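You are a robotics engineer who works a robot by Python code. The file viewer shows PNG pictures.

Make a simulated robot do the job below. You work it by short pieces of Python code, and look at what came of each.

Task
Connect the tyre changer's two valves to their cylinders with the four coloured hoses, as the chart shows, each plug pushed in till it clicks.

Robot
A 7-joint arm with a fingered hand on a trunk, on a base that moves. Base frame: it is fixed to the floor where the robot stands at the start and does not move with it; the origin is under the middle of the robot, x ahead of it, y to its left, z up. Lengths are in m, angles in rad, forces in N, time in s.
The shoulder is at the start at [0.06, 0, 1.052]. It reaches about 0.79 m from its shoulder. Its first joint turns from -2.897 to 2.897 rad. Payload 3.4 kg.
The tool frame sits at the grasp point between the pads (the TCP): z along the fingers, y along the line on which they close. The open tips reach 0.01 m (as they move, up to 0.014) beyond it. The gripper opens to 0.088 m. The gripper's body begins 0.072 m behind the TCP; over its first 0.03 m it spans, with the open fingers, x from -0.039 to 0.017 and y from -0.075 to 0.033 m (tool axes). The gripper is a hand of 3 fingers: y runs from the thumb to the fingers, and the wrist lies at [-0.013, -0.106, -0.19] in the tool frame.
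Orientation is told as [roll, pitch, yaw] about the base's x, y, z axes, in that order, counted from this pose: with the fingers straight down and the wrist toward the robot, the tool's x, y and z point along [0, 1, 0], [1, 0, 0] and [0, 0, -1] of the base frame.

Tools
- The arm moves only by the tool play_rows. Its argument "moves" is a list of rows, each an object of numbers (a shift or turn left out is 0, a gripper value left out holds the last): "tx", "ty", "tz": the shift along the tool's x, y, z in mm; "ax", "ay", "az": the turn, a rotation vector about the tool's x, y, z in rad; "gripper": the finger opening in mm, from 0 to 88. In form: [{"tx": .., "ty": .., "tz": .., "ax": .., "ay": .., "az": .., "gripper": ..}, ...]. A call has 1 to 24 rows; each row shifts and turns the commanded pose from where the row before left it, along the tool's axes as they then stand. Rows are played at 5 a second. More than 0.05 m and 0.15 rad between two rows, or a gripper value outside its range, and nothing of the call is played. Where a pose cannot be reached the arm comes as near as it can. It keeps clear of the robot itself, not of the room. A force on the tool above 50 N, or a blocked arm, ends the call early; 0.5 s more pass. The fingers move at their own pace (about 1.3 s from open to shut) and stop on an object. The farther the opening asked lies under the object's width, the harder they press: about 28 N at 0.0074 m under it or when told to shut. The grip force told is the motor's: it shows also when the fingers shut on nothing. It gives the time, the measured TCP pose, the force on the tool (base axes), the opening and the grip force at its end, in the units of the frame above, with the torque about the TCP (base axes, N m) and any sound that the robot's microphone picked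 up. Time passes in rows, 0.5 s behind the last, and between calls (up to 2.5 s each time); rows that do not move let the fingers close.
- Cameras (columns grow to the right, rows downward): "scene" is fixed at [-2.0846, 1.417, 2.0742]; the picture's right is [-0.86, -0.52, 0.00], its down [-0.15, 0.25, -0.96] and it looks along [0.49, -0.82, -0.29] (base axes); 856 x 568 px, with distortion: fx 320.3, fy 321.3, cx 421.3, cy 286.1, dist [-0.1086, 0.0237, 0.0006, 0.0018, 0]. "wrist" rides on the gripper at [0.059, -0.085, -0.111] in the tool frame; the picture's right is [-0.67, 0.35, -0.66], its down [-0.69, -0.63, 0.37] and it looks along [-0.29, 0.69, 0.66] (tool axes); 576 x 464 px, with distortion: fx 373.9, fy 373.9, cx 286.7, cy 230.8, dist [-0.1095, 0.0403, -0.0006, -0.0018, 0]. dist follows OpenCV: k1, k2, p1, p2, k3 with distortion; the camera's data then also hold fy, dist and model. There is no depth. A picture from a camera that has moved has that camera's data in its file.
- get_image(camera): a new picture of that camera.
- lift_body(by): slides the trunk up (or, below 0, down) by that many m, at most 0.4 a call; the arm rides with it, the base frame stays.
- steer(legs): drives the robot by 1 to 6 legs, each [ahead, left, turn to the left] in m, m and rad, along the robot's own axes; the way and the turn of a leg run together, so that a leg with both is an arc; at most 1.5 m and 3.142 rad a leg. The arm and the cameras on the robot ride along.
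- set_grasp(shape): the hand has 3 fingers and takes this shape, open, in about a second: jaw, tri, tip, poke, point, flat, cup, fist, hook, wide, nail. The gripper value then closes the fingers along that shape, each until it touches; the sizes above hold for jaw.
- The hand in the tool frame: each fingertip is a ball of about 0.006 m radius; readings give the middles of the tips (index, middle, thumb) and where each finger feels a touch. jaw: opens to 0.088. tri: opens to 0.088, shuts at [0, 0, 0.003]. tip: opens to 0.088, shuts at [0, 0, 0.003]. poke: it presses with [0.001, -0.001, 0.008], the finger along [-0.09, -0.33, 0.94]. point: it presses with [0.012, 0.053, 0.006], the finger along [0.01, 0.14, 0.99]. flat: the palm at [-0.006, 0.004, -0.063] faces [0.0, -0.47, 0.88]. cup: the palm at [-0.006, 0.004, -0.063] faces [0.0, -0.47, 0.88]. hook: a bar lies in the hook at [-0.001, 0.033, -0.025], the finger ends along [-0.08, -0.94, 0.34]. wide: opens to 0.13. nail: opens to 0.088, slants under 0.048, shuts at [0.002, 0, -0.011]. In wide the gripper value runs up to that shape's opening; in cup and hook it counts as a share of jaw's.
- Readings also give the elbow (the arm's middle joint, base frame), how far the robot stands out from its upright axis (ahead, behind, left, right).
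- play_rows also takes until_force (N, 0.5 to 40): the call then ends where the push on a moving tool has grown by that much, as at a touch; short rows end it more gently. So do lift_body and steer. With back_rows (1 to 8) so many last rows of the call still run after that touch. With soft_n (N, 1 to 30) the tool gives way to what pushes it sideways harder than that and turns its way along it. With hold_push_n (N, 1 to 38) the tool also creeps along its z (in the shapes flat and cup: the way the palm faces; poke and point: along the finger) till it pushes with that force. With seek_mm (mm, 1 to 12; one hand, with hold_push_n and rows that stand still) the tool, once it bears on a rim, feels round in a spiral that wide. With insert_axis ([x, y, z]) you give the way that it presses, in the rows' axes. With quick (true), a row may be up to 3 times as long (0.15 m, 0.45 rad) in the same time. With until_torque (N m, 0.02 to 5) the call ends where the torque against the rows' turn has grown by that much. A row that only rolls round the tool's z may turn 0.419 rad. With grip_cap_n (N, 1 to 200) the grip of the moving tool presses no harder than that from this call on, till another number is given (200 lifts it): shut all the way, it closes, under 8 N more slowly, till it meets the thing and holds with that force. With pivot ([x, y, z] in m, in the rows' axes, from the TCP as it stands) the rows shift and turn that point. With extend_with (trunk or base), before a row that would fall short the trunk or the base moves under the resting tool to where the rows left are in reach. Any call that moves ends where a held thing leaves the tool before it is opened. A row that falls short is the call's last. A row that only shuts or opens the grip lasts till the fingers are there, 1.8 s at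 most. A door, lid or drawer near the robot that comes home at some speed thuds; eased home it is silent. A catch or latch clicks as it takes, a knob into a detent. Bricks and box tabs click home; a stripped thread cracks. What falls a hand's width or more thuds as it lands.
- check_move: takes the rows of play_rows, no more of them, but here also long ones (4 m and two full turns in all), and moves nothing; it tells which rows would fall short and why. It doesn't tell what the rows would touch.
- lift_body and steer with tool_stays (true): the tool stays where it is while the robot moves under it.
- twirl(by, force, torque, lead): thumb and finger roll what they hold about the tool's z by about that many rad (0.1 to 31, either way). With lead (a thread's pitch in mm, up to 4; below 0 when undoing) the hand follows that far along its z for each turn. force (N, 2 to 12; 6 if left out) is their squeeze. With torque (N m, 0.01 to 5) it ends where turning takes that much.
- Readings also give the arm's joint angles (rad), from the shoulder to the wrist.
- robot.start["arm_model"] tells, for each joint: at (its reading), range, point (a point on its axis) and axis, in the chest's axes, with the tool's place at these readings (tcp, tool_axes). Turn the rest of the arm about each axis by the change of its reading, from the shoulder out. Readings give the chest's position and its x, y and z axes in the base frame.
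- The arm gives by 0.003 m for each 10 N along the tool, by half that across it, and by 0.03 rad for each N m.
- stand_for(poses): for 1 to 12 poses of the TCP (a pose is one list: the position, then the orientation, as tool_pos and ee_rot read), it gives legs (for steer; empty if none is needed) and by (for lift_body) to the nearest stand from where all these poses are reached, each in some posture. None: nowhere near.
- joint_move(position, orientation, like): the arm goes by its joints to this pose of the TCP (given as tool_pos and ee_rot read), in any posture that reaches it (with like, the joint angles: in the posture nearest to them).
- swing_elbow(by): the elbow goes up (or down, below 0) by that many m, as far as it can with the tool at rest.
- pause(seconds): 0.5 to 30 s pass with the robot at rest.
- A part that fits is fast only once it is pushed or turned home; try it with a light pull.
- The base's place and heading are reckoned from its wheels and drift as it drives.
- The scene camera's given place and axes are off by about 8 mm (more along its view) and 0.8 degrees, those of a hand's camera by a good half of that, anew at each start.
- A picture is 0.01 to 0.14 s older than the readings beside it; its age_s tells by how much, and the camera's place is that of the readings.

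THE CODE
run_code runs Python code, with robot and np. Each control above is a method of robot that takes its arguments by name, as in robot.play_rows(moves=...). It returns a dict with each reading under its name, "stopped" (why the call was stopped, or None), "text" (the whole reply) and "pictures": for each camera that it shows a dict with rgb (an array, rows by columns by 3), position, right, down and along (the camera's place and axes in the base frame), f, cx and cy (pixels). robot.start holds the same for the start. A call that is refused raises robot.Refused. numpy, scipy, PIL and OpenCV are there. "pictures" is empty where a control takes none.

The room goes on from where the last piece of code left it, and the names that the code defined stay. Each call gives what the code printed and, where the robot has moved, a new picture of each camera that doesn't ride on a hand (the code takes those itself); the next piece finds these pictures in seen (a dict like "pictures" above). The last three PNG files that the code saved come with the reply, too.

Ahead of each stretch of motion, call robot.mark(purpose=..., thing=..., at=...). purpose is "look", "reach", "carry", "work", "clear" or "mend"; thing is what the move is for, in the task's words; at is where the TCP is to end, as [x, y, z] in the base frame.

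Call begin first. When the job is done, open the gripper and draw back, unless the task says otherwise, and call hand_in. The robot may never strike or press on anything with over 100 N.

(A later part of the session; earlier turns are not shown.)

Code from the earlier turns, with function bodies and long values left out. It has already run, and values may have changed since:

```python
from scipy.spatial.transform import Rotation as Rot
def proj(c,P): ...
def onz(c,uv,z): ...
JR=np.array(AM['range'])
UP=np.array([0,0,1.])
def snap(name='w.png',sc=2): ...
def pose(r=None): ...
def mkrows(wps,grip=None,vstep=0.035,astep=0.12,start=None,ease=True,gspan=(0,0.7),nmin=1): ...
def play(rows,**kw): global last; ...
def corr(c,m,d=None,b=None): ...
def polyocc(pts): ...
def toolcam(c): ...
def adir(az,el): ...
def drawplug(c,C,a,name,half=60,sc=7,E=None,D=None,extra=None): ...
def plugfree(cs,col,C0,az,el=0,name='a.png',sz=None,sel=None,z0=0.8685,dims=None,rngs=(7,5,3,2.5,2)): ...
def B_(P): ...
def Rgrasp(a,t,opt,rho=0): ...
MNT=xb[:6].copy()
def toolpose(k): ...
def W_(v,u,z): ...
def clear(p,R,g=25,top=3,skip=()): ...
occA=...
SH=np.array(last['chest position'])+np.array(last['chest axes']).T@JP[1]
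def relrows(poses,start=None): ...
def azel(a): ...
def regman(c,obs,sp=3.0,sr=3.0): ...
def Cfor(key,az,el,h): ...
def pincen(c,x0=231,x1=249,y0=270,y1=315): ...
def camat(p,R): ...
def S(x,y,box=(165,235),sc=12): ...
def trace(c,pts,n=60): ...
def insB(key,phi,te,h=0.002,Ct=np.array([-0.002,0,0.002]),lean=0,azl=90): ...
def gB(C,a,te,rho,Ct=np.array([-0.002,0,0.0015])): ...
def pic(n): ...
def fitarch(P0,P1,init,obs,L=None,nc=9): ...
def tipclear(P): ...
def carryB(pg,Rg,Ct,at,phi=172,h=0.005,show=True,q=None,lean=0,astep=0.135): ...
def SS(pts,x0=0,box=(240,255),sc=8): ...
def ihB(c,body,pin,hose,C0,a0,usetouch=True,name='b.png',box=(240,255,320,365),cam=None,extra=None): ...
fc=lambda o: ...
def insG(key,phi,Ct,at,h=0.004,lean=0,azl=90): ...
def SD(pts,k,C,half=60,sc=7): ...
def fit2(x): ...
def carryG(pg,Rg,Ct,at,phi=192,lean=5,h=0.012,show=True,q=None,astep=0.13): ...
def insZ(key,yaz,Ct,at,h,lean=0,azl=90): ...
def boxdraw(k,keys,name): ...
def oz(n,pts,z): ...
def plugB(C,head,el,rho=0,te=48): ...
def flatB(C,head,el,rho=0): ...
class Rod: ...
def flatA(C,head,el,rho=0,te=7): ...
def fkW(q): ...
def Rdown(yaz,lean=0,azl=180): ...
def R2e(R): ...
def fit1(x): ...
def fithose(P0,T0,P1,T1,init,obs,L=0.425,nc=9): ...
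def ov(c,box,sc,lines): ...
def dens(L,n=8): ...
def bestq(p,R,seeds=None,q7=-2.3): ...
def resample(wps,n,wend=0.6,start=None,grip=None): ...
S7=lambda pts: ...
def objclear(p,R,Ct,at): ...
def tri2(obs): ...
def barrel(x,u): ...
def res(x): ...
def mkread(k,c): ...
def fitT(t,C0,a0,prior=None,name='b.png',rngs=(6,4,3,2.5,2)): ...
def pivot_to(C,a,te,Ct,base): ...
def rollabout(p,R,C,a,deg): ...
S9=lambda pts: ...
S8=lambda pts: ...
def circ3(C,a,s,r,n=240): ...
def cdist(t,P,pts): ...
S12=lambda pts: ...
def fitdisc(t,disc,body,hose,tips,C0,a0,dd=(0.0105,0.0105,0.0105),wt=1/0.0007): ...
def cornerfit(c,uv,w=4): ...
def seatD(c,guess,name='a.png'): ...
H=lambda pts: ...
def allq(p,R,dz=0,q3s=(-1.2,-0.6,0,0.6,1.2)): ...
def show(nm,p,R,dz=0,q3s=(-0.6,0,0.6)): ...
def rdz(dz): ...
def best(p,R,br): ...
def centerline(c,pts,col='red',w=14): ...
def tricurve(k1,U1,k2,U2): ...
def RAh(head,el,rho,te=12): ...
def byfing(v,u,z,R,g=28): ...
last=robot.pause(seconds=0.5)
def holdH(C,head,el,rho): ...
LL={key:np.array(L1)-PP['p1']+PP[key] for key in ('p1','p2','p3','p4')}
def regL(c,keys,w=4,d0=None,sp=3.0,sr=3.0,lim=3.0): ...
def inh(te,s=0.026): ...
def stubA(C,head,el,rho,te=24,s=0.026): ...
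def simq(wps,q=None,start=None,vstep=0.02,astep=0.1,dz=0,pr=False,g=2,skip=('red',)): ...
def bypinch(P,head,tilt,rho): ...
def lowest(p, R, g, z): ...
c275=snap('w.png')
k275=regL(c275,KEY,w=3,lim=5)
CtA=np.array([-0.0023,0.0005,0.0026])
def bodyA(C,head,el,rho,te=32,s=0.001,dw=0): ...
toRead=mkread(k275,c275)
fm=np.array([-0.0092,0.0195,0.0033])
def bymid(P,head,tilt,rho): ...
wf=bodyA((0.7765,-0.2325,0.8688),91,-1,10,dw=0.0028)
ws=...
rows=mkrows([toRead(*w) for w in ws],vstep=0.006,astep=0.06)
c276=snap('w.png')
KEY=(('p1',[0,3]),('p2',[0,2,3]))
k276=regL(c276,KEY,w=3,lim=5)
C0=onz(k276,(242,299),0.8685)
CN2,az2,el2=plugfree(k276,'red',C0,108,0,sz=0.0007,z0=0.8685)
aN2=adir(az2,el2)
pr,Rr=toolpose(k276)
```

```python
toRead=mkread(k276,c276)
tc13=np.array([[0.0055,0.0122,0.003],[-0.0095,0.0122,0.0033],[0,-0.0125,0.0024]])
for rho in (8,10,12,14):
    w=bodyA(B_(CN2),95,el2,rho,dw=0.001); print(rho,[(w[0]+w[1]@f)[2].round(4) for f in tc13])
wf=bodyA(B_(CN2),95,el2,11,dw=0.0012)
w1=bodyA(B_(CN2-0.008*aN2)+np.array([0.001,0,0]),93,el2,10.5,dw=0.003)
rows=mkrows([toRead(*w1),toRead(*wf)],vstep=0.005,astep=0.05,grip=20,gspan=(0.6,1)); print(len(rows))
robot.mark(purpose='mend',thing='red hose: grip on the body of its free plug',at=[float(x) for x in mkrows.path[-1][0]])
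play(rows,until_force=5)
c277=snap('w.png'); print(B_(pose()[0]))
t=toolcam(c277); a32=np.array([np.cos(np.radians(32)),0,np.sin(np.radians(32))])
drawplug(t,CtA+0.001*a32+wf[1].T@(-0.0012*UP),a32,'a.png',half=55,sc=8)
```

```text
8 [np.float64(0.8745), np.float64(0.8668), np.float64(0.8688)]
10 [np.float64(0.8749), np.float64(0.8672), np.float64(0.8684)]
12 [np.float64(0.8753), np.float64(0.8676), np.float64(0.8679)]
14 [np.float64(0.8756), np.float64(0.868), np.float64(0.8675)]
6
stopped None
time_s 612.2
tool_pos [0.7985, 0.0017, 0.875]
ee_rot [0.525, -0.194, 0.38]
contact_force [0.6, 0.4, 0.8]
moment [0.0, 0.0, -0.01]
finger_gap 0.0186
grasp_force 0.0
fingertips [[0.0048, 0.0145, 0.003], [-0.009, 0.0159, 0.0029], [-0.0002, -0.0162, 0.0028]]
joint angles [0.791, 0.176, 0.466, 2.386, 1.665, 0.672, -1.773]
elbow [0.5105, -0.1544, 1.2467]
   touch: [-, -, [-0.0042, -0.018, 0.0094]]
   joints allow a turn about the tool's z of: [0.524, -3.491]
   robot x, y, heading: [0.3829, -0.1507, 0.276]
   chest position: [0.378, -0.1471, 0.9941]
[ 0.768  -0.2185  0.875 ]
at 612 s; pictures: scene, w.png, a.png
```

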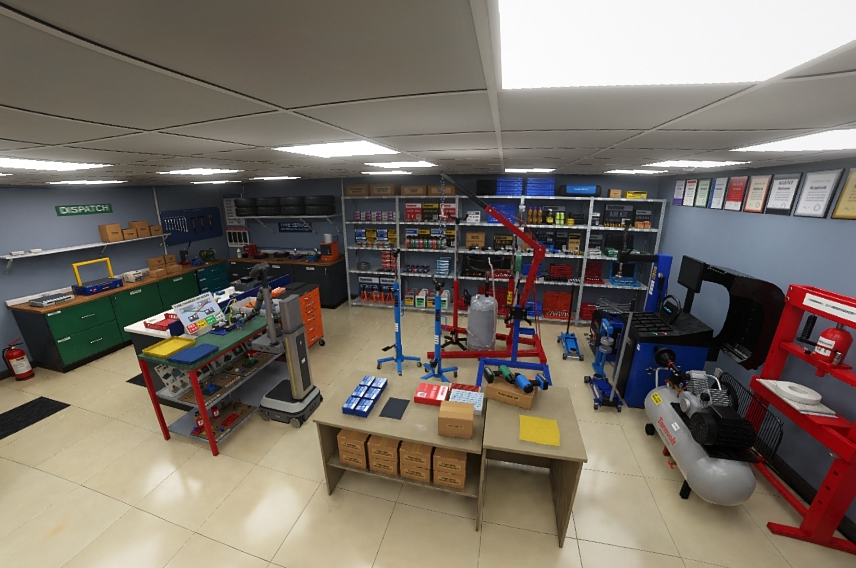

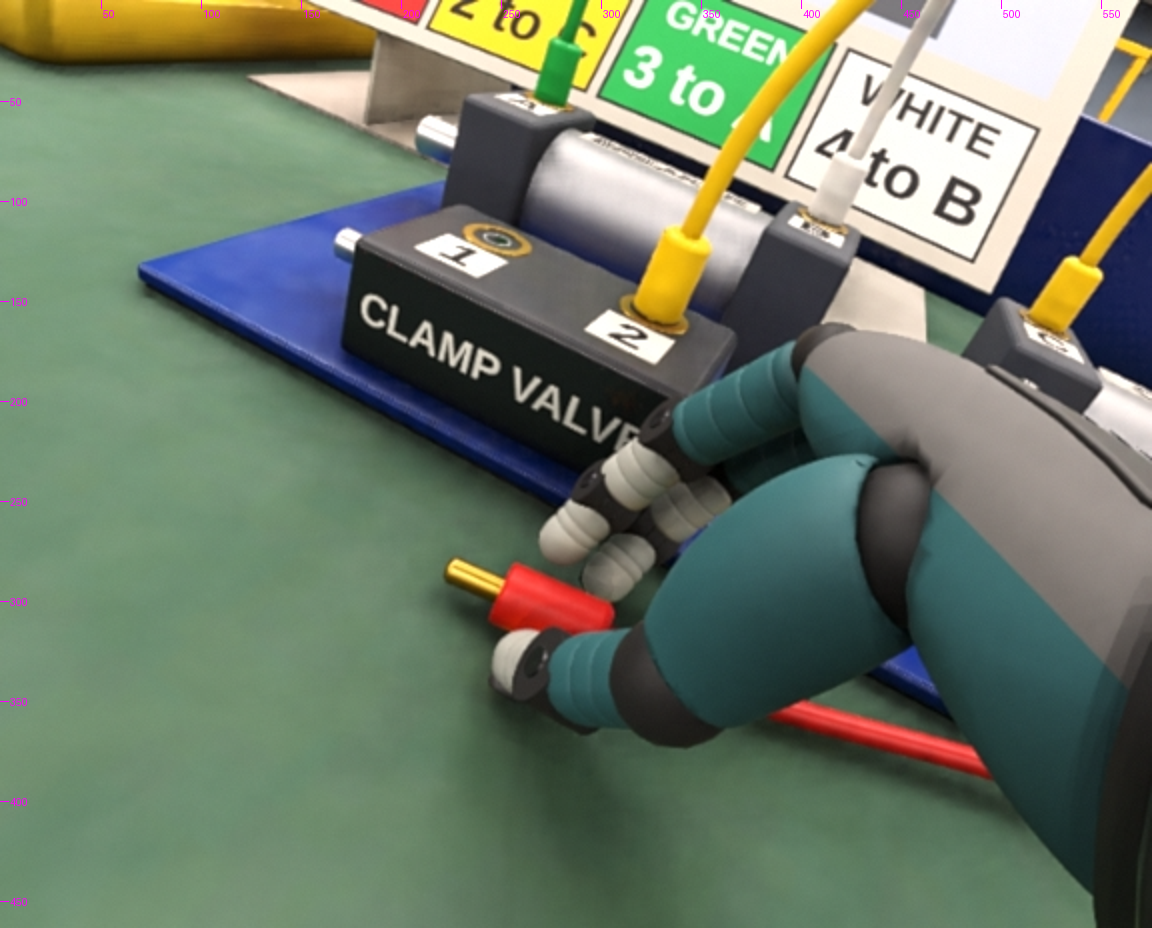

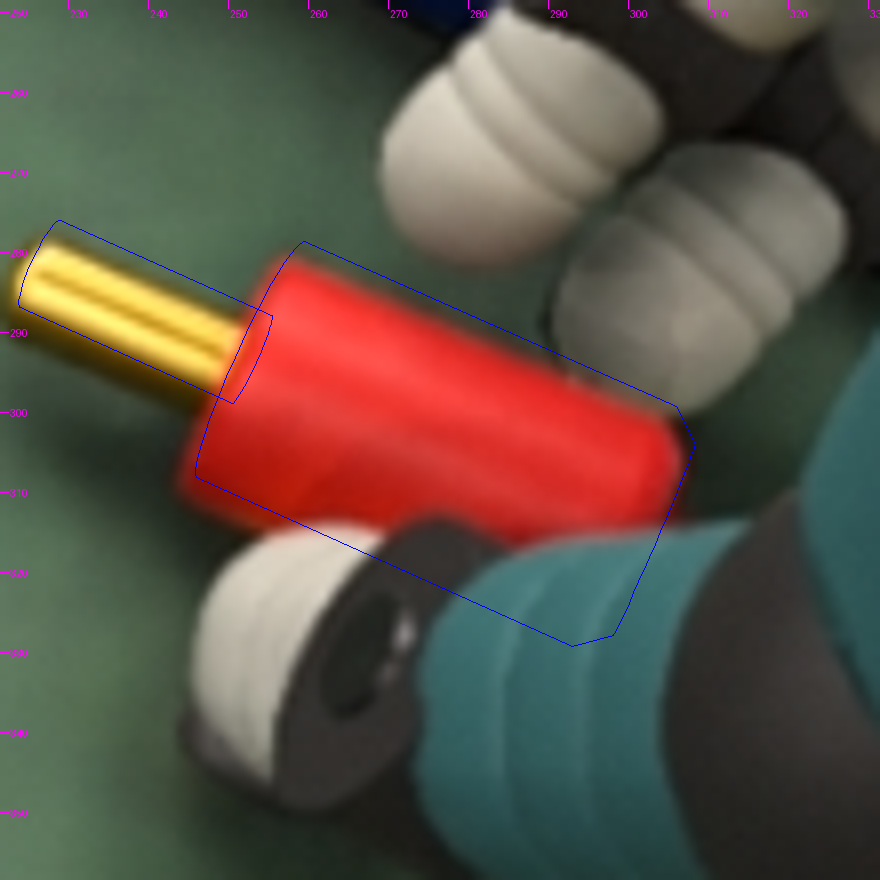

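```python
p,R=pose(); upT=R.T@UP
t=toolcam(c277); t['occ']=polyocc([(244,325),(252,315),(262,312),(276,311),(286,315),(320,311),(320,400),(240,400)])
th=np.array(last['fingertips'][2]); ztab=th@upT-0.0066
print('touch vs tip',(np.array([-0.0042,-0.018,0.0094])-th)@upT)
def prT(C,a): return np.array([(C@upT-ztab-0.0070)/0.0005,(a@upT+0.025)/0.03])
C_,a_=fitT(t,CtA+0.001*a32+np.array([0,-0.001,0.0015]),a32,prior=prT,name='b.png')
def angs(C,a,tips):
    e2=np.array([0,1.,0]); e2=e2-a*(e2@a); e2/=np.linalg.norm(e2); w=np.cross(e2,a); w*=np.sign(-w[2])
    for nm,f in zip(('index','middle','thumb'),tips):
        d=np.array(f)-C; print(nm,'s',round(d@a*1e3,1),'y',round(d@e2*1e3,1),'w',round(d@w*1e3,1),'h',round((d@upT)*1e3,1))
angs(C_,a_,last['fingertips']); print(); angs(C_,a_,tc13)
```

```text
touch vs tip -0.00791825905909962
C [-2.  -0.7  4.7] a [ 0.852 -0.007  0.524] te 31.6 err 0.158
index s 4.8 y 15.3 w 5.0 h 7.7
middle s -7.0 y 16.6 w -2.1 h 1.3
thumb s 0.6 y -15.5 w 2.6 h -0.5

index s 5.4 y 13.0 w 5.4 h 7.6
middle s -7.2 y 12.9 w -2.7 h -0.0
thumb s 0.6 y -11.8 w 3.0 h 0.7
at 612 s; pictures: b.png
```

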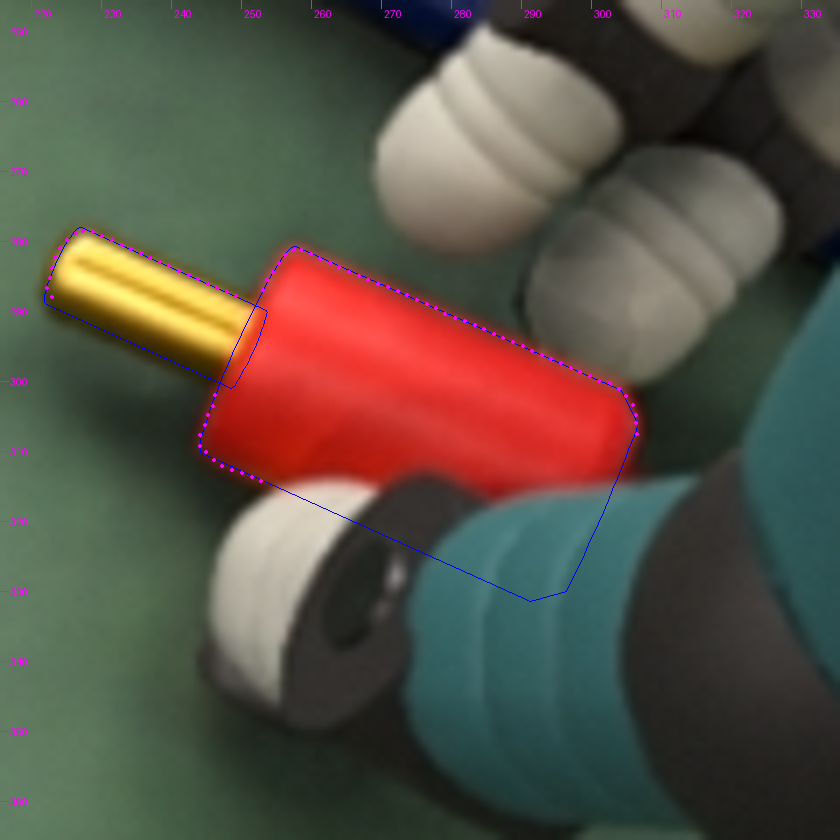

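```python
p,R=pose()
fmid=np.array([-0.0095,0.0122,0.0033]); Pm=p+R@fmid
Rn=R@Rot.from_rotvec([0,np.radians(-2.5),0]).as_matrix()
print('te new',np.degrees(np.arctan2((Rn.T@R@a_)[2],(Rn.T@R@a_)[0])))
if np.degrees(np.arctan2((Rn.T@R@a_)[2],(Rn.T@R@a_)[0]))>31.6: Rn=R@Rot.from_rotvec([0,np.radians(2.5),0]).as_matrix()
pn=Pm-Rn@fmid-0.0011*UP-0.0005*R[:,1]
angs(Rn.T@(p+R@C_-pn),Rn.T@R@a_,tc13)
rows=relrows([(pn,Rn)])+[{},dict(gripper=12.0),dict(gripper=0.0),{},{}]
robot.mark(purpose='mend',thing='red hose: grip on the body of its free plug',at=[float(x) for x in pn])
play(rows,grip_cap_n=14)
c278=snap('w.png'); print(B_(pose()[0]))
t=toolcam(c278); t['occ']=occA
C2,a2=fitT(t,Rn.T@(p+R@C_-pn),Rn.T@R@a_,name='b.png'); angs(C2,a2,last['fingertips'])
```

```text
te new 29.09690335183349
index s 5.8 y 12.3 w 3.7 h 6.1
middle s -7.2 y 12.2 w -3.8 h -1.5
thumb s 0.8 y -12.5 w 1.6 h -0.8
stopped None
time_s 614.4
tool_pos [0.7992, 0.0021, 0.8728]
ee_rot [0.484, -0.189, 0.374]
contact_force [0.2, -0.4, 2.7]
moment [0.03, -0.01, 0.0]
finger_gap 0.0125
grasp_force 14.4
fingertips [[0.0051, 0.0085, 0.002], [-0.009, 0.0124, 0.0021], [0.0005, -0.0082, 0.0008]]
joint angles [0.778, 0.15, 0.475, 2.403, 1.696, 0.632, -1.798]
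elbow [0.5054, -0.1492, 1.2458]
   mean force: [-0.02, -0.22, 1.94]
   touch: [[0.004, 0.006, 0.0037], [-0.0086, 0.0085, 0.0025], [-0.0006, -0.004, 0.0032]]
   joints allow a turn about the tool's z of: [0.524, -3.491]
   robot x, y, heading: [0.3829, -0.1507, 0.276]
   chest position: [0.3779, -0.1471, 0.9941]
[ 0.7688 -0.2183  0.8728]
C [-2.   0.9  5.1] a [0.874 0.002 0.485] te 29.0 err 0.219
index s 4.7 y 7.6 w 6.2 h 7.6
middle s -7.6 y 11.5 w -0.8 h 1.3
thumb s 0.0 y -9.1 w 5.0 h 3.1
at 614 s; pictures: scene, w.png, b.png
```

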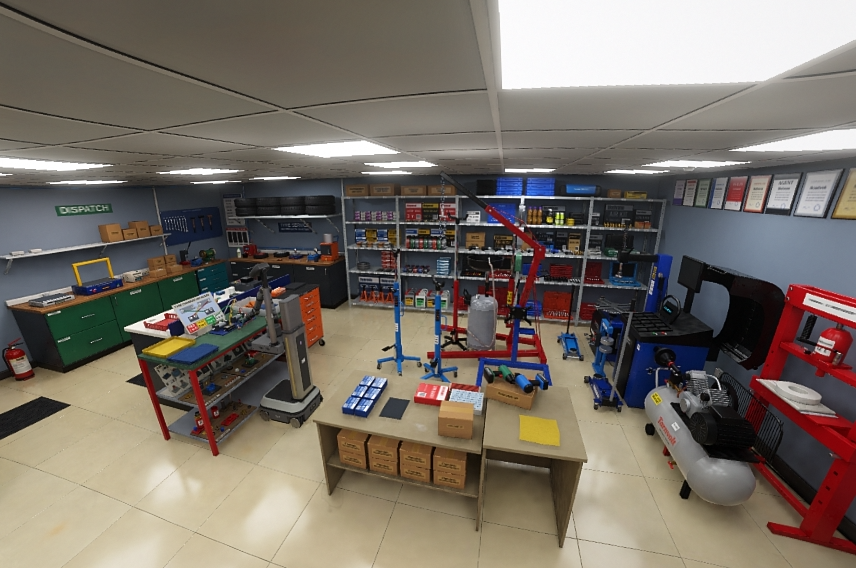

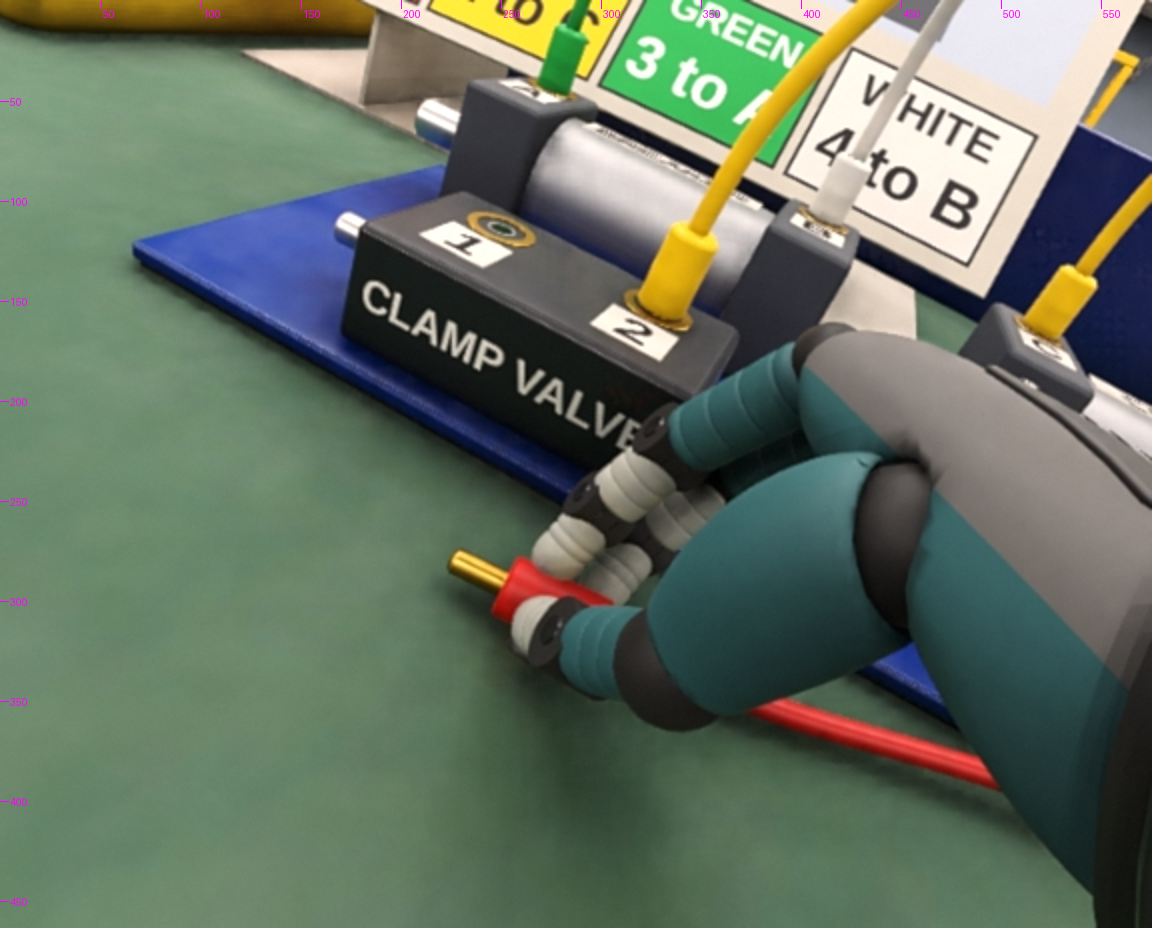

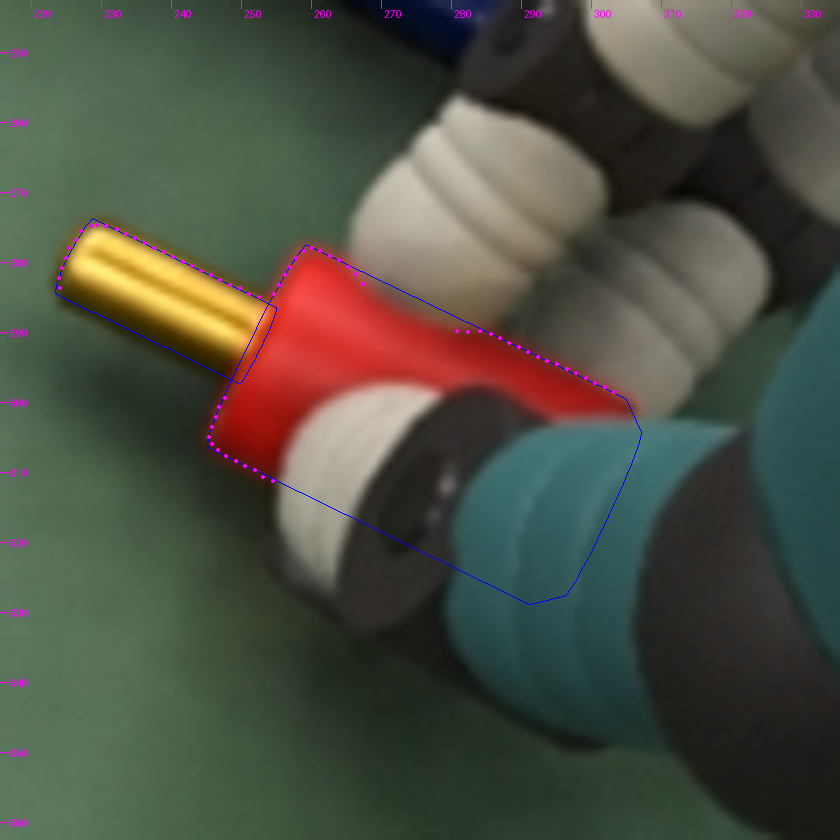

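```python
k278=regL(c278,(('p1',[0,2,3]),('p2',[0,2,3])),w=3,lim=5)
pr,Rr=toolpose(k278); Cw=pr+Rr@C2; aw=Rr@a2; print(B_(Cw),azel(aw),[B_(pr+Rr@np.array(f)) for f in last['fingertips']])
for te,rho in ((6,4),(10,6),(14,7)):
    w=bodyA(B_(Cw),95,0,rho,te=te,s=0.0005,dw=0.0015); print(te,rho,[(w[0]+w[1]@f)[2].round(4) for f in tc13],fc(clear(*w,16,3,('red',))))
    simq([w],start=(pr,Rr),vstep=0.006,astep=0.07)
for head in (80,88):
  for rho in (20,26,32):
    w2=bodyA((0.8145,-0.252,0.8763),head,0,rho,te=33,s=0.001); print(head,rho,[B_(w2[0]+w2[1]@f) for f in tc13],fc(clear(*w2,17,4,('red',)))); simq([w2],start=(pr,Rr),vstep=0.01,astep=0.07)
```

```text
d [-0.  0. -0.  0. -0. -0.] res [ 0.  0.  0. -0. -0. -0. -0. -0.  0.  0. -0.  0.] tool-read [0.6 0.1 2.1]
[ 0.7714 -0.2174  0.8697] (95, -1) [array([ 0.7771, -0.212 ,  0.8771]), array([ 0.7834, -0.2239,  0.8713]), array([ 0.7615, -0.2181,  0.8728])]
6 4 [np.float64(0.8724), np.float64(0.8706), np.float64(0.8707)] [(3.0, 'table', 'thumb'), (4.6, 'V12', 'middle'), (12.6, 'plate', 'middle')]
 n 8 min|q6| 0.18 maxdq 0.13 err 0.0 [ 0.64 -0.01  0.59  2.38  1.26  0.18 -1.3 ]
10 6 [np.float64(0.8734), np.float64(0.8705), np.float64(0.8704)] [(2.6, 'table', 'thumb'), (5.7, 'V12', 'middle'), (12.8, 'plate', 'middle')]
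 n 7 min|q6| 0.26 maxdq 0.07 err 0.0 [ 0.67  0.    0.57  2.41  1.56  0.26 -1.59]
14 7 [np.float64(0.8741), np.float64(0.8702), np.float64(0.8704)] [(2.5, 'table', 'thumb'), (6.5, 'V12', 'middle'), (12.7, 'plate', 'middle')]
 n 6 min|q6| 0.35 maxdq 0.06 err 0.0 [ 0.69  0.02  0.54  2.41  1.63  0.35 -1.67]
80 20 [array([ 0.825, -0.248,  0.884]), array([ 0.8257, -0.2607,  0.8761]), array([ 0.8021, -0.249 ,  0.8732])] [(0.2, 'plate', 'middle'), (4.6, 'table', 'thumb'), (17.6, 'sp34', 'middleP'), (20.7, 'V12', 'index')]
 n 8 min|q6| 0.63 maxdq 0.08 err 0.0 [ 0.78  0.26  0.45  2.39  2.21  0.69 -2.17]
80 26 [array([ 0.8242, -0.2479,  0.8849]), array([ 0.8256, -0.2607,  0.8774]), array([ 0.8025, -0.2491,  0.8719])] [(1.8, 'plate', 'middle'), (3.0, 'table', 'thumb'), (19.9, 'sp34', 'middle'), (20.6, 'V12', 'index')]
 n 8 min|q6| 0.63 maxdq 0.1 err 0.0 [ 0.78  0.3   0.44  2.43  2.32  0.82 -2.35]
80 32 [array([ 0.8232, -0.2477,  0.8858]), array([ 0.8255, -0.2607,  0.8787]), array([ 0.803 , -0.2491,  0.8706])] [(1.5, 'table', 'thumb'), (3.3, 'plate', 'middle'), (20.4, 'V12', 'index'), (22.0, 'sp34', 'middle')]
 n 9 min|q6| 0.63 maxdq 0.11 err 0.0 [ 0.78  0.35  0.43  2.46  2.39  0.95 -2.51]
88 20 [array([ 0.8244, -0.2466,  0.884 ]), array([ 0.8268, -0.2591,  0.8761]), array([ 0.8018, -0.2507,  0.8732])] [(0.2, 'plate', 'middle'), (4.6, 'table', 'thumb'), (17.9, 'V34', 'palm'), (19.0, 'V12', 'index')]
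 n 8 min|q6| 0.63 maxdq 0.04 err 0.0 [ 0.82  0.32  0.44  2.31  1.93  0.74 -2.04]
88 26 [array([ 0.8235, -0.2466,  0.8849]), array([ 0.8268, -0.2591,  0.8774]), array([ 0.8022, -0.2508,  0.8719])] [(1.8, 'plate', 'middle'), (3.0, 'table', 'thumb'), (19.0, 'V12', 'index'), (20.0, 'V34', 'palm')]
 n 8 min|q6| 0.63 maxdq 0.08 err 0.0 [ 0.83  0.35  0.43  2.34  2.05  0.84 -2.23]
88 32 [array([ 0.8225, -0.2465,  0.8858]), array([ 0.8266, -0.2591,  0.8787]), array([ 0.8028, -0.2508,  0.8706])] [(1.5, 'table', 'thumb'), (3.3, 'plate', 'middle'), (18.9, 'V12', 'index'), (22.5, 'V34', 'palm')]
 n 8 min|q6| 0.63 maxdq 0.11 err 0.0 [ 0.84  0.4   0.42  2.37  2.12  0.96 -2.39]
at 614 s; pictures: none, as the robot has not moved
```

```python
p,R=pose(); Cr=p+R@C2
w=bodyA(B_(Cr),95,0,6,te=10,s=0.0005,dw=0.0)
w=(w[0]+UP*(Cr[2]+0.0008-(w[0]+w[1]@tc13[1])[2]),w[1])
angs(w[1].T@(Cr-w[0]),w[1].T@R@a2,tc13)
rows=[dict(gripper=16.0)]+mkrows([w],vstep=0.006,astep=0.09); print(len(rows))
robot.mark(purpose='mend',thing='red hose: upright pinch on its free plug',at=[float(x) for x in w[0]])
play(rows,until_force=6)
c279=snap('w.png'); print(B_(pose()[0]))
t=toolcam(c279); t['occ']=occA; p,Rn=pose(); upT=Rn.T@UP
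C3,a3=fitT(t,Rn.T@(Cr-p),Rn.T@R@a2,name='b.png'); angs(C3,a3,last['fingertips']); angs(C3,a3,tc13)
```

```text
index s 7.2 y 11.9 w 2.6 h 7.0
middle s -7.5 y 11.8 w -0.6 h -0.6
thumb s 1.8 y -12.8 w 2.1 h 0.1
7
stopped None
time_s 616.8
tool_pos [0.7989, 0.0046, 0.8714]
ee_rot [0.172, -0.113, 0.374]
contact_force [0.3, -0.2, 0.8]
moment [-0.02, -0.02, -0.01]
finger_gap 0.0149
grasp_force 4.2
fingertips [[0.0048, 0.013, 0.0032], [-0.0097, 0.0139, 0.0029], [0.0018, -0.0079, 0.0009]]
joint angles [0.658, 0.005, 0.56, 2.421, 1.641, 0.267, -1.684]
elbow [0.4707, -0.1263, 1.2552]
   touch: [[0.005, 0.009, 0.004], [-0.0095, 0.0082, 0.0032], [0.0011, -0.0043, 0.0013]]
   joints allow a turn about the tool's z of: [0.175, -3.665]
   robot x, y, heading: [0.3829, -0.1507, 0.276]
   chest position: [0.3779, -0.147, 0.9941]
[ 0.7692 -0.2158  0.8714]
C [-1.7  2.   3.9] a [ 0.99  -0.09   0.106] te 6.1 err 0.156
index s 5.4 y 11.5 w 1.3 h 3.0
middle s -9.1 y 11.1 w 0.1 h 0.9
thumb s 4.0 y -9.6 w 3.3 h 2.4
index s 6.1 y 10.8 w 1.6 h 3.2
middle s -8.7 y 9.4 w -0.3 h 0.4
thumb s 2.8 y -14.3 w 1.6 h 0.1
at 617 s; pictures: scene, w.png, b.png
```

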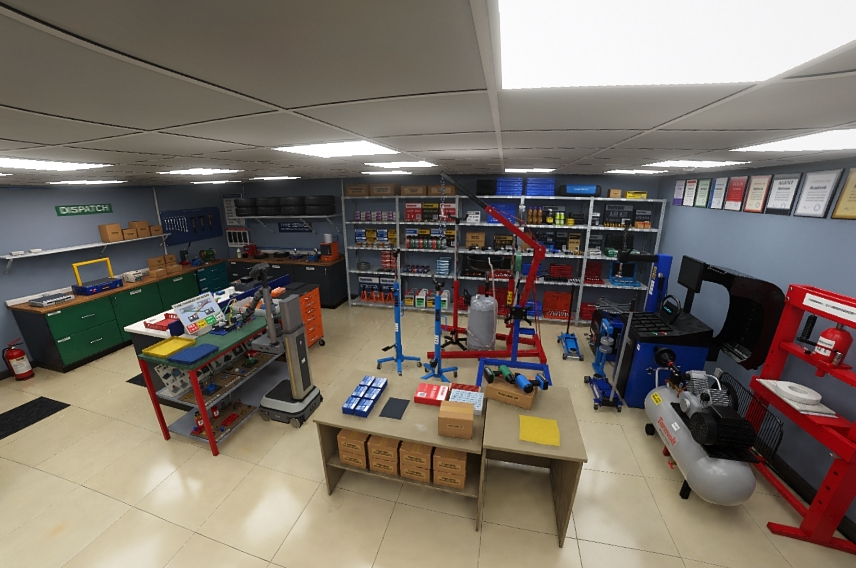

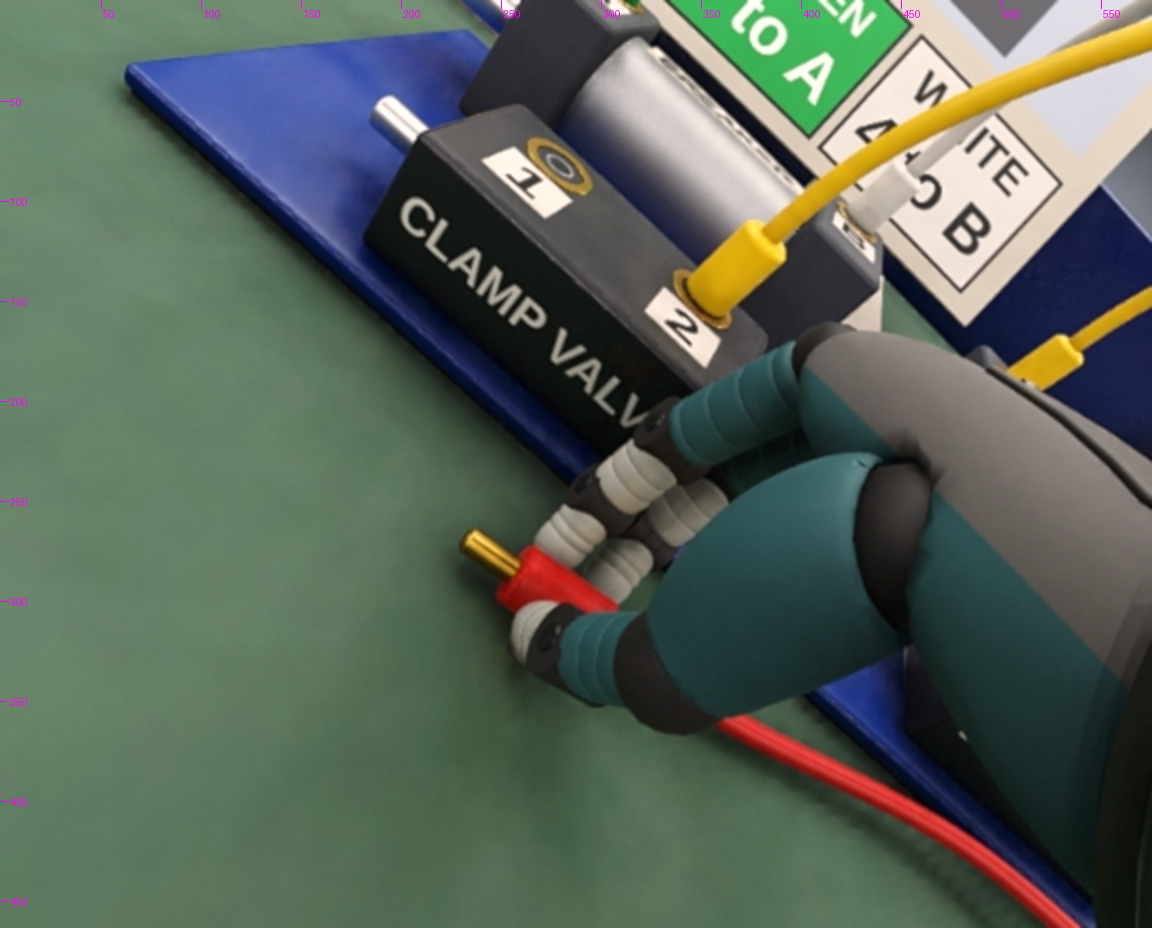

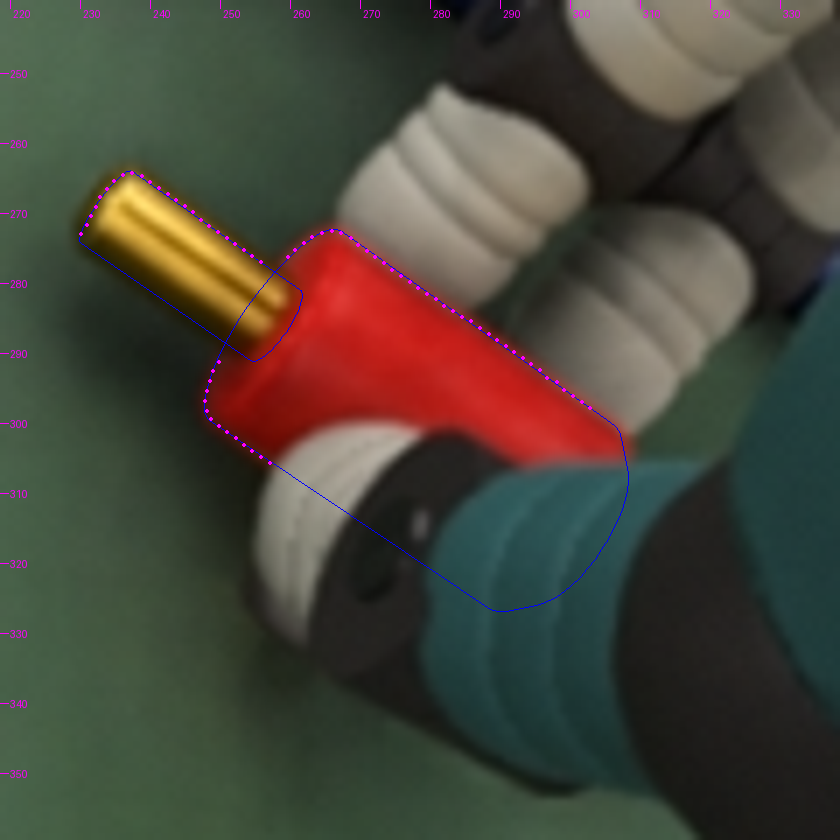

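```python
def cornerfit2(c,uv,w=3):
    best=None
    for ww in (w,w+1,w+2):
        u=cornerfit(c,uv,ww)
        if np.linalg.norm(u-uv)>1e-3: return cornerfit(c,u,w)
    return None
def regL(c,keys,w=3,d0=None,sp=3.0,sr=3.0,lim=6.0,extra=()):
    k=corr(c,MNT,d0); obs=[]
    for key,idx in keys:
        for i in idx:
            u0=proj(k,LL[key][i]); u=cornerfit2(c,u0,w)
            if u is not None and np.linalg.norm(u-u0)<lim: obs.append((LL[key][i],u,0.6))
            else: print('skip',key,i,u0.round(1),u)
    regL.obs=obs
    return regman(c,obs+list(extra),sp,sr)
k279=regL(c279,(('p1',[0,2,3]),('p2',[0,3])))
pr,Rr=toolpose(k279); Cw=pr+Rr@C3; print(B_(Cw),azel(Rr@a3))
CtH,atH=C3,a3
def holdG(C,head,el,rho):
    te=np.degrees(np.arctan2(atH[2],atH[0])); R=Rgrasp(adir(head+16,el),te,'A',rho); a=R@atH; t=adir(head+16,el); ax=np.cross(a,t); R=Rot.from_rotvec(ax/(np.linalg.norm(ax)+1e-12)*np.arcsin(np.linalg.norm(ax))).as_matrix()@R
    return W_(*C)-R@CtH,R
wc=[holdG((0.776,-0.224,0.878),97,2,9),holdG((0.795,-0.240,0.8835),93,3,19),holdG((0.8132,-0.2445,0.8800),90,2,28)]
simq(wc,start=(pr,Rr),vstep=0.012,astep=0.08,pr=True,g=14)
```

```text
skip p1 0 [246.2  81.7] None
skip p1 2 [291.3 102. ] None
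skip p1 3 [277.9 111. ] None
skip p2 0 [327.5 157. ] None
skip p2 3 [357.8 185.8] None
d [0. 0. 0. 0. 0. 0.] res [] tool-read [-0.   1.7 -0.2]
[ 0.7718 -0.2149  0.8674] (101, 3)
[ 0.7702 -0.2171  0.8755] [ 0.66 -0.01  0.56  2.43  1.7   0.25 -1.71] 0.0 [(3.8, 'table', 'thumb'), (7.6, 'V12', 'middle')]
[ 0.773  -0.2225  0.8814] [ 0.66 -0.04  0.56  2.44  1.8   0.23 -1.78] 0.0 [(6.0, 'V12', 'index'), (9.4, 'table', 'thumb')]
[ 0.7783 -0.229   0.8843] [ 0.67 -0.04  0.56  2.46  2.11  0.27 -2.08] 0.0 [(5.4, 'V12', 'index'), (11.5, 'table', 'thumb')]
[ 0.7854 -0.2355  0.8862] [ 0.7  -0.02  0.57  2.48  2.37  0.33 -2.34] 0.0 [(6.9, 'V12', 'index'), (12.6, 'table', 'thumb')]
[ 0.7929 -0.2392  0.8867] [ 0.71  0.01  0.58  2.5   2.59  0.4  -2.55] 0.0 [(8.1, 'V12', 'index'), (10.6, 'plate', 'middle')]
[ 0.8002 -0.2412  0.8859] [ 0.7   0.05  0.59  2.51  2.78  0.48 -2.74] 0.0 [(9.4, 'V12', 'index'), (10.1, 'plate', 'middle')]
[ 0.8064 -0.2426  0.884 ] [ 0.66  0.09  0.56  2.52  2.86  0.57 -2.87] 4.0 [(8.3, 'table', 'thumb'), (9.1, 'plate', 'middle')]
[ 0.8096 -0.2432  0.8827] [ 0.59  0.12  0.5   2.52  2.86  0.63 -2.91] 9.1 [(6.2, 'plate', 'thumb'), (6.6, 'table', 'thumb')]
 n 8 min|q6| 0.23 maxdq 0.31 err 17.7 [ 0.59  0.12  0.5   2.52  2.86  0.63 -2.91]
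at 617 s; pictures: none, as the robot has not moved
```

```python
def regM(c,pts,w=3,sp=3.0,sr=3.0,extra=()):
    obs=[]
    for (key,i),uv in pts.items():
        u0=np.array(H([uv])[0]); u=cornerfit(c,u0,w)
        if np.linalg.norm(u-u0)>2: u=u0
        obs.append((LL[key][i],u,0.6))
    return regman(c,obs+list(extra),sp,sr)
k279=regM(c279,{('p1',0):(483,160),('p1',1):(519,147),('p1',2):(571,200),('p1',3):(545,218),('p2',0):(646,313),('p2',1):(659,287),('p2',2):(720,345),('p2',3):(707,367)})
pr,Rr=toolpose(k279); Cw=pr+Rr@C3; print(B_(Cw),azel(Rr@a3))
wc=[holdG((0.776,-0.224,0.878),98,2,7),holdG((0.794,-0.241,0.8835),94,3,9),holdG((0.8132,-0.2460,0.8800),91,2,11)]
q1=simq(wc,start=(pr,Rr),vstep=0.012,astep=0.08,pr=True,g=14)
w3=holdG((0.8132,-0.2460,0.8763),91,0,11)
wt=[w3,bodyA((0.8132,-0.246,0.8763),90,0,19,te=22,s=0.001),bodyA((0.8132,-0.246,0.8763),89,0,28,te=33,s=0.001)]
q2=simq(wt,q=q1,start=wc[-1],vstep=0.012,astep=0.08,pr=True,g=14)
Ct,at=CtA+0.001*a32,a32
for phi in (100,115,130):
    m1=bodyA((0.795,-0.24,0.92),90,-8,15); m2=bodyA((0.79,-0.21,0.975),95,-45,0)
    h1=insG('p1',phi,Ct,at,h=0.06); h2=insG('p1',phi,Ct,at,h=-0.0115)
    simq([m1,m2,h1,h2],q=q2,start=wt[-1]); print(fc(clear(*h2,10,3,('red',))))
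```

```text
d [ 1.1 -2.5  1.  -3.6 -2.4  3.4] res [ 0.7  0.5 -3.9 -0.1  0.5  0.8  0.7  0.8 -0.2  0.5  3.4 -0.4 -0.6 -3.7 -0.6  1.4] tool-read [ 0.6 -1.2  1.1]
[ 0.7724 -0.2177  0.8687] (101, 3)
[ 0.7709 -0.2192  0.8769] [ 0.66 -0.01  0.56  2.41  1.6   0.26 -1.63] 0.0 [(5.4, 'table', 'thumb'), (6.9, 'V12', 'index')]
[ 0.7742 -0.224   0.8824] [ 0.66 -0.03  0.56  2.41  1.56  0.23 -1.56] 0.0 [(4.1, 'V12', 'index'), (10.8, 'table', 'thumb')]
[ 0.7803 -0.2317  0.8855] [ 0.67 -0.02  0.55  2.39  1.6   0.22 -1.59] 0.0 [(2.7, 'V12', 'index'), (13.7, 'table', 'thumb')]
[ 0.7885 -0.2387  0.8871] [ 0.67  0.    0.55  2.37  1.67  0.21 -1.64] 0.0 [(6.2, 'V12', 'index'), (10.5, 'plate', 'middle')]
[ 0.7976 -0.2417  0.8868] [ 0.67  0.03  0.55  2.36  1.83  0.18 -1.8 ] 0.0 [(8.0, 'plate', 'middle'), (9.1, 'V12', 'index')]
[ 0.8059 -0.2438  0.8851] [ 0.64  0.06  0.54  2.34  2.08  0.15 -2.03] 0.0 [(6.6, 'plate', 'middle'), (11.3, 'V12', 'index')]
[ 0.8105 -0.2447  0.8836] [ 0.6   0.08  0.51  2.33  2.25  0.15 -2.2 ] 0.0 [(5.3, 'plate', 'middle'), (11.1, 'table', 'thumb')]
 n 7 min|q6| 0.15 maxdq 0.25 err 0.0 [ 0.6   0.08  0.51  2.33  2.25  0.15 -2.2 ]
[ 0.8105 -0.2446  0.88  ] [ 0.51  0.08  0.43  2.34  2.48  0.13 -2.43] 0.0 [(2.0, 'plate', 'middle'), (7.4, 'table', 'thumb')]
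[ 0.8106 -0.2447  0.8796] [ 0.59  0.09  0.48  2.35  2.33  0.21 -2.31] 0.0 [(1.5, 'plate', 'middle'), (6.8, 'table', 'thumb')]
[ 0.8109 -0.2449  0.8794] [ 0.64  0.11  0.48  2.36  2.23  0.31 -2.23] 0.0 [(1.2, 'plate', 'middle'), (6.2, 'table', 'thumb')]
[ 0.8113 -0.2453  0.8793] [ 0.68  0.14  0.47  2.36  2.16  0.4  -2.2 ] 0.0 [(1.0, 'plate', 'middle'), (5.8, 'table', 'thumb')]
[ 0.8116 -0.2456  0.8793] [ 0.71  0.17  0.46  2.36  2.11  0.5  -2.18] 0.0 [(0.9, 'plate', 'middle'), (5.4, 'table', 'thumb')]
[ 0.8117 -0.2459  0.8792] [ 0.74  0.21  0.45  2.36  2.08  0.59 -2.18] 0.0 [(0.9, 'plate', 'middle'), (4.9, 'table', 'thumb')]
[ 0.8116 -0.2461  0.8792] [ 0.76  0.25  0.43  2.36  2.09  0.68 -2.22] 0.0 [(1.0, 'plate', 'middle'), (4.4, 'table', 'thumb')]
[ 0.8114 -0.2463  0.8791] [ 0.78  0.3   0.42  2.36  2.08  0.77 -2.25] 0.0 [(1.3, 'plate', 'middle'), (3.8, 'table', 'thumb')]
[ 0.8113 -0.2464  0.8791] [ 0.79  0.34  0.41  2.36  2.08  0.85 -2.27] 0.0 [(1.5, 'plate', 'middle'), (3.4, 'table', 'thumb')]
[ 0.8111 -0.2465  0.8791] [ 0.8   0.36  0.41  2.36  2.07  0.89 -2.28] 0.0 [(1.6, 'plate', 'middle'), (3.2, 'table', 'thumb')]
 n 10 min|q6| 0.13 maxdq 0.24 err 0.0 [ 0.8   0.36  0.41  2.36  2.07  0.89 -2.28]
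 n 24 min|q6| 0.41 maxdq 0.26 err 0.0 [ 1.58 -1.15  1.76  1.78  0.04  0.54  0.12]
[(1.7, 'V12', 'index'), (19.4, 'cylAB', 'index'), (24.3, 'sp12', 'index')]
 n 24 min|q6| 0.2 maxdq 0.27 err 0.0 [ 1.48 -1.04  1.74  2.    0.05  0.2  -0.06]
[(1.7, 'V12', 'index'), (22.2, 'sp12', 'index'), (26.4, 'cylAB', 'middle')]
 n 26 min|q6| 0.01 maxdq 0.26 err 0.0 [ 1.47 -0.82  1.75  2.18  0.03 -0.14 -0.32]
[(1.7, 'V12', 'index'), (19.8, 'sp12', 'index'), (32.6, 'y2plug', 'thumb')]
at 617 s; pictures: none, as the robot has not moved
```

```python
toRead=mkread(k279,c279)
wc=[holdG((0.773,-0.227,0.878),99,3,7),holdG((0.790,-0.245,0.8835),94,6,9),holdG((0.8130,-0.2470,0.8810),91,7,12)]
q1=simq(wc,start=(pr,Rr),vstep=0.012,astep=0.08,pr=True,g=14)
rows=mkrows([toRead(*w) for w in wc],vstep=0.012,astep=0.08)
robot.mark(purpose='mend',thing='red hose: free plug laid along the plate edge for a steeper grip',at=[float(x) for x in mkrows.path[-1][0]])
play(rows,until_force=4)
c280=snap('w.png'); print(B_(pose()[0]))
t=toolcam(c280); t['occ']=occA; p,Rn=pose(); upT=Rn.T@UP
C3,a3=fitT(t,CtH,atH,name='b.png'); angs(C3,a3,last['fingertips'])
```

```text
[ 0.7695 -0.22    0.8762] [ 0.66 -0.01  0.55  2.42  1.59  0.27 -1.63] 0.0 [(4.6, 'table', 'thumb'), (8.3, 'V12', 'index')]
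[ 0.7703 -0.2255  0.8814] [ 0.67 -0.03  0.55  2.41  1.53  0.28 -1.56] 0.0 [(7.6, 'V12', 'index'), (9.9, 'table', 'thumb')]
[ 0.7739 -0.2327  0.8845] [ 0.68 -0.03  0.53  2.41  1.56  0.28 -1.57] 0.0 [(6.9, 'V12', 'index'), (12.9, 'table', 'thumb')]
[ 0.7808 -0.2403  0.8867] [ 0.69 -0.01  0.52  2.39  1.6   0.28 -1.59] 0.0 [(10.4, 'V12', 'index'), (14.8, 'plate', 'middle')]
[ 0.7889 -0.2445  0.8873] [ 0.7   0.02  0.52  2.37  1.68  0.27 -1.64] 0.0 [(10.1, 'plate', 'middle'), (13.3, 'V12', 'index')]
[ 0.7975 -0.2464  0.8868] [ 0.69  0.04  0.52  2.36  1.82  0.26 -1.77] 0.0 [(7.5, 'plate', 'middle'), (14.6, 'table', 'thumb')]
[ 0.8056 -0.2466  0.8857] [ 0.68  0.07  0.52  2.35  1.98  0.24 -1.92] 0.0 [(6.5, 'plate', 'middle'), (13.2, 'table', 'thumb')]
[ 0.8103 -0.246   0.8847] [ 0.67  0.09  0.52  2.34  2.08  0.24 -2.  ] 0.0 [(5.5, 'plate', 'middle'), (12.1, 'table', 'thumb')]
 n 8 min|q6| 0.24 maxdq 0.15 err 0.0 [ 0.67  0.09  0.52  2.34  2.08  0.24 -2.  ]
stopped stopped in row 3: the held thing left the tool; the commanded pose is now the measured one
time_s 618.0
tool_pos [0.8005, -0.0023, 0.8786]
ee_rot [0.18, -0.114, 0.347]
contact_force [0.5, 0.3, -0.8]
moment [-0.03, 0.0, 0.01]
finger_gap 0.0153
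grasp_force 0.0
fingertips [[0.0046, 0.0144, 0.0041], [-0.0097, 0.0139, 0.0029], [-0.0001, -0.0151, 0.0018]]
joint angles [0.667, -0.023, 0.545, 2.419, 1.56, 0.281, -1.585]
elbow [0.4669, -0.1234, 1.2555]
   joints allow a turn about the tool's z of: [0.175, -3.665]
   robot x, y, heading: [0.3829, -0.1507, 0.276]
   chest position: [0.3779, -0.1469, 0.9941]
   stopped in row 3: the held thing left the tool; the commanded pose is now the measured one
[ 0.7689 -0.2229  0.8786]
C [-9.  20.1 34.3] a [0.935 0.02  0.355] te 20.8 err 0.293
index s 1.8 y -5.7 w 33.1 h 31.3
middle s -12.0 y -6.0 w 29.1 h 29.9
thumb s -3.9 y -35.1 w 33.6 h 29.4
at 618 s; pictures: scene, w.png, b.png
```

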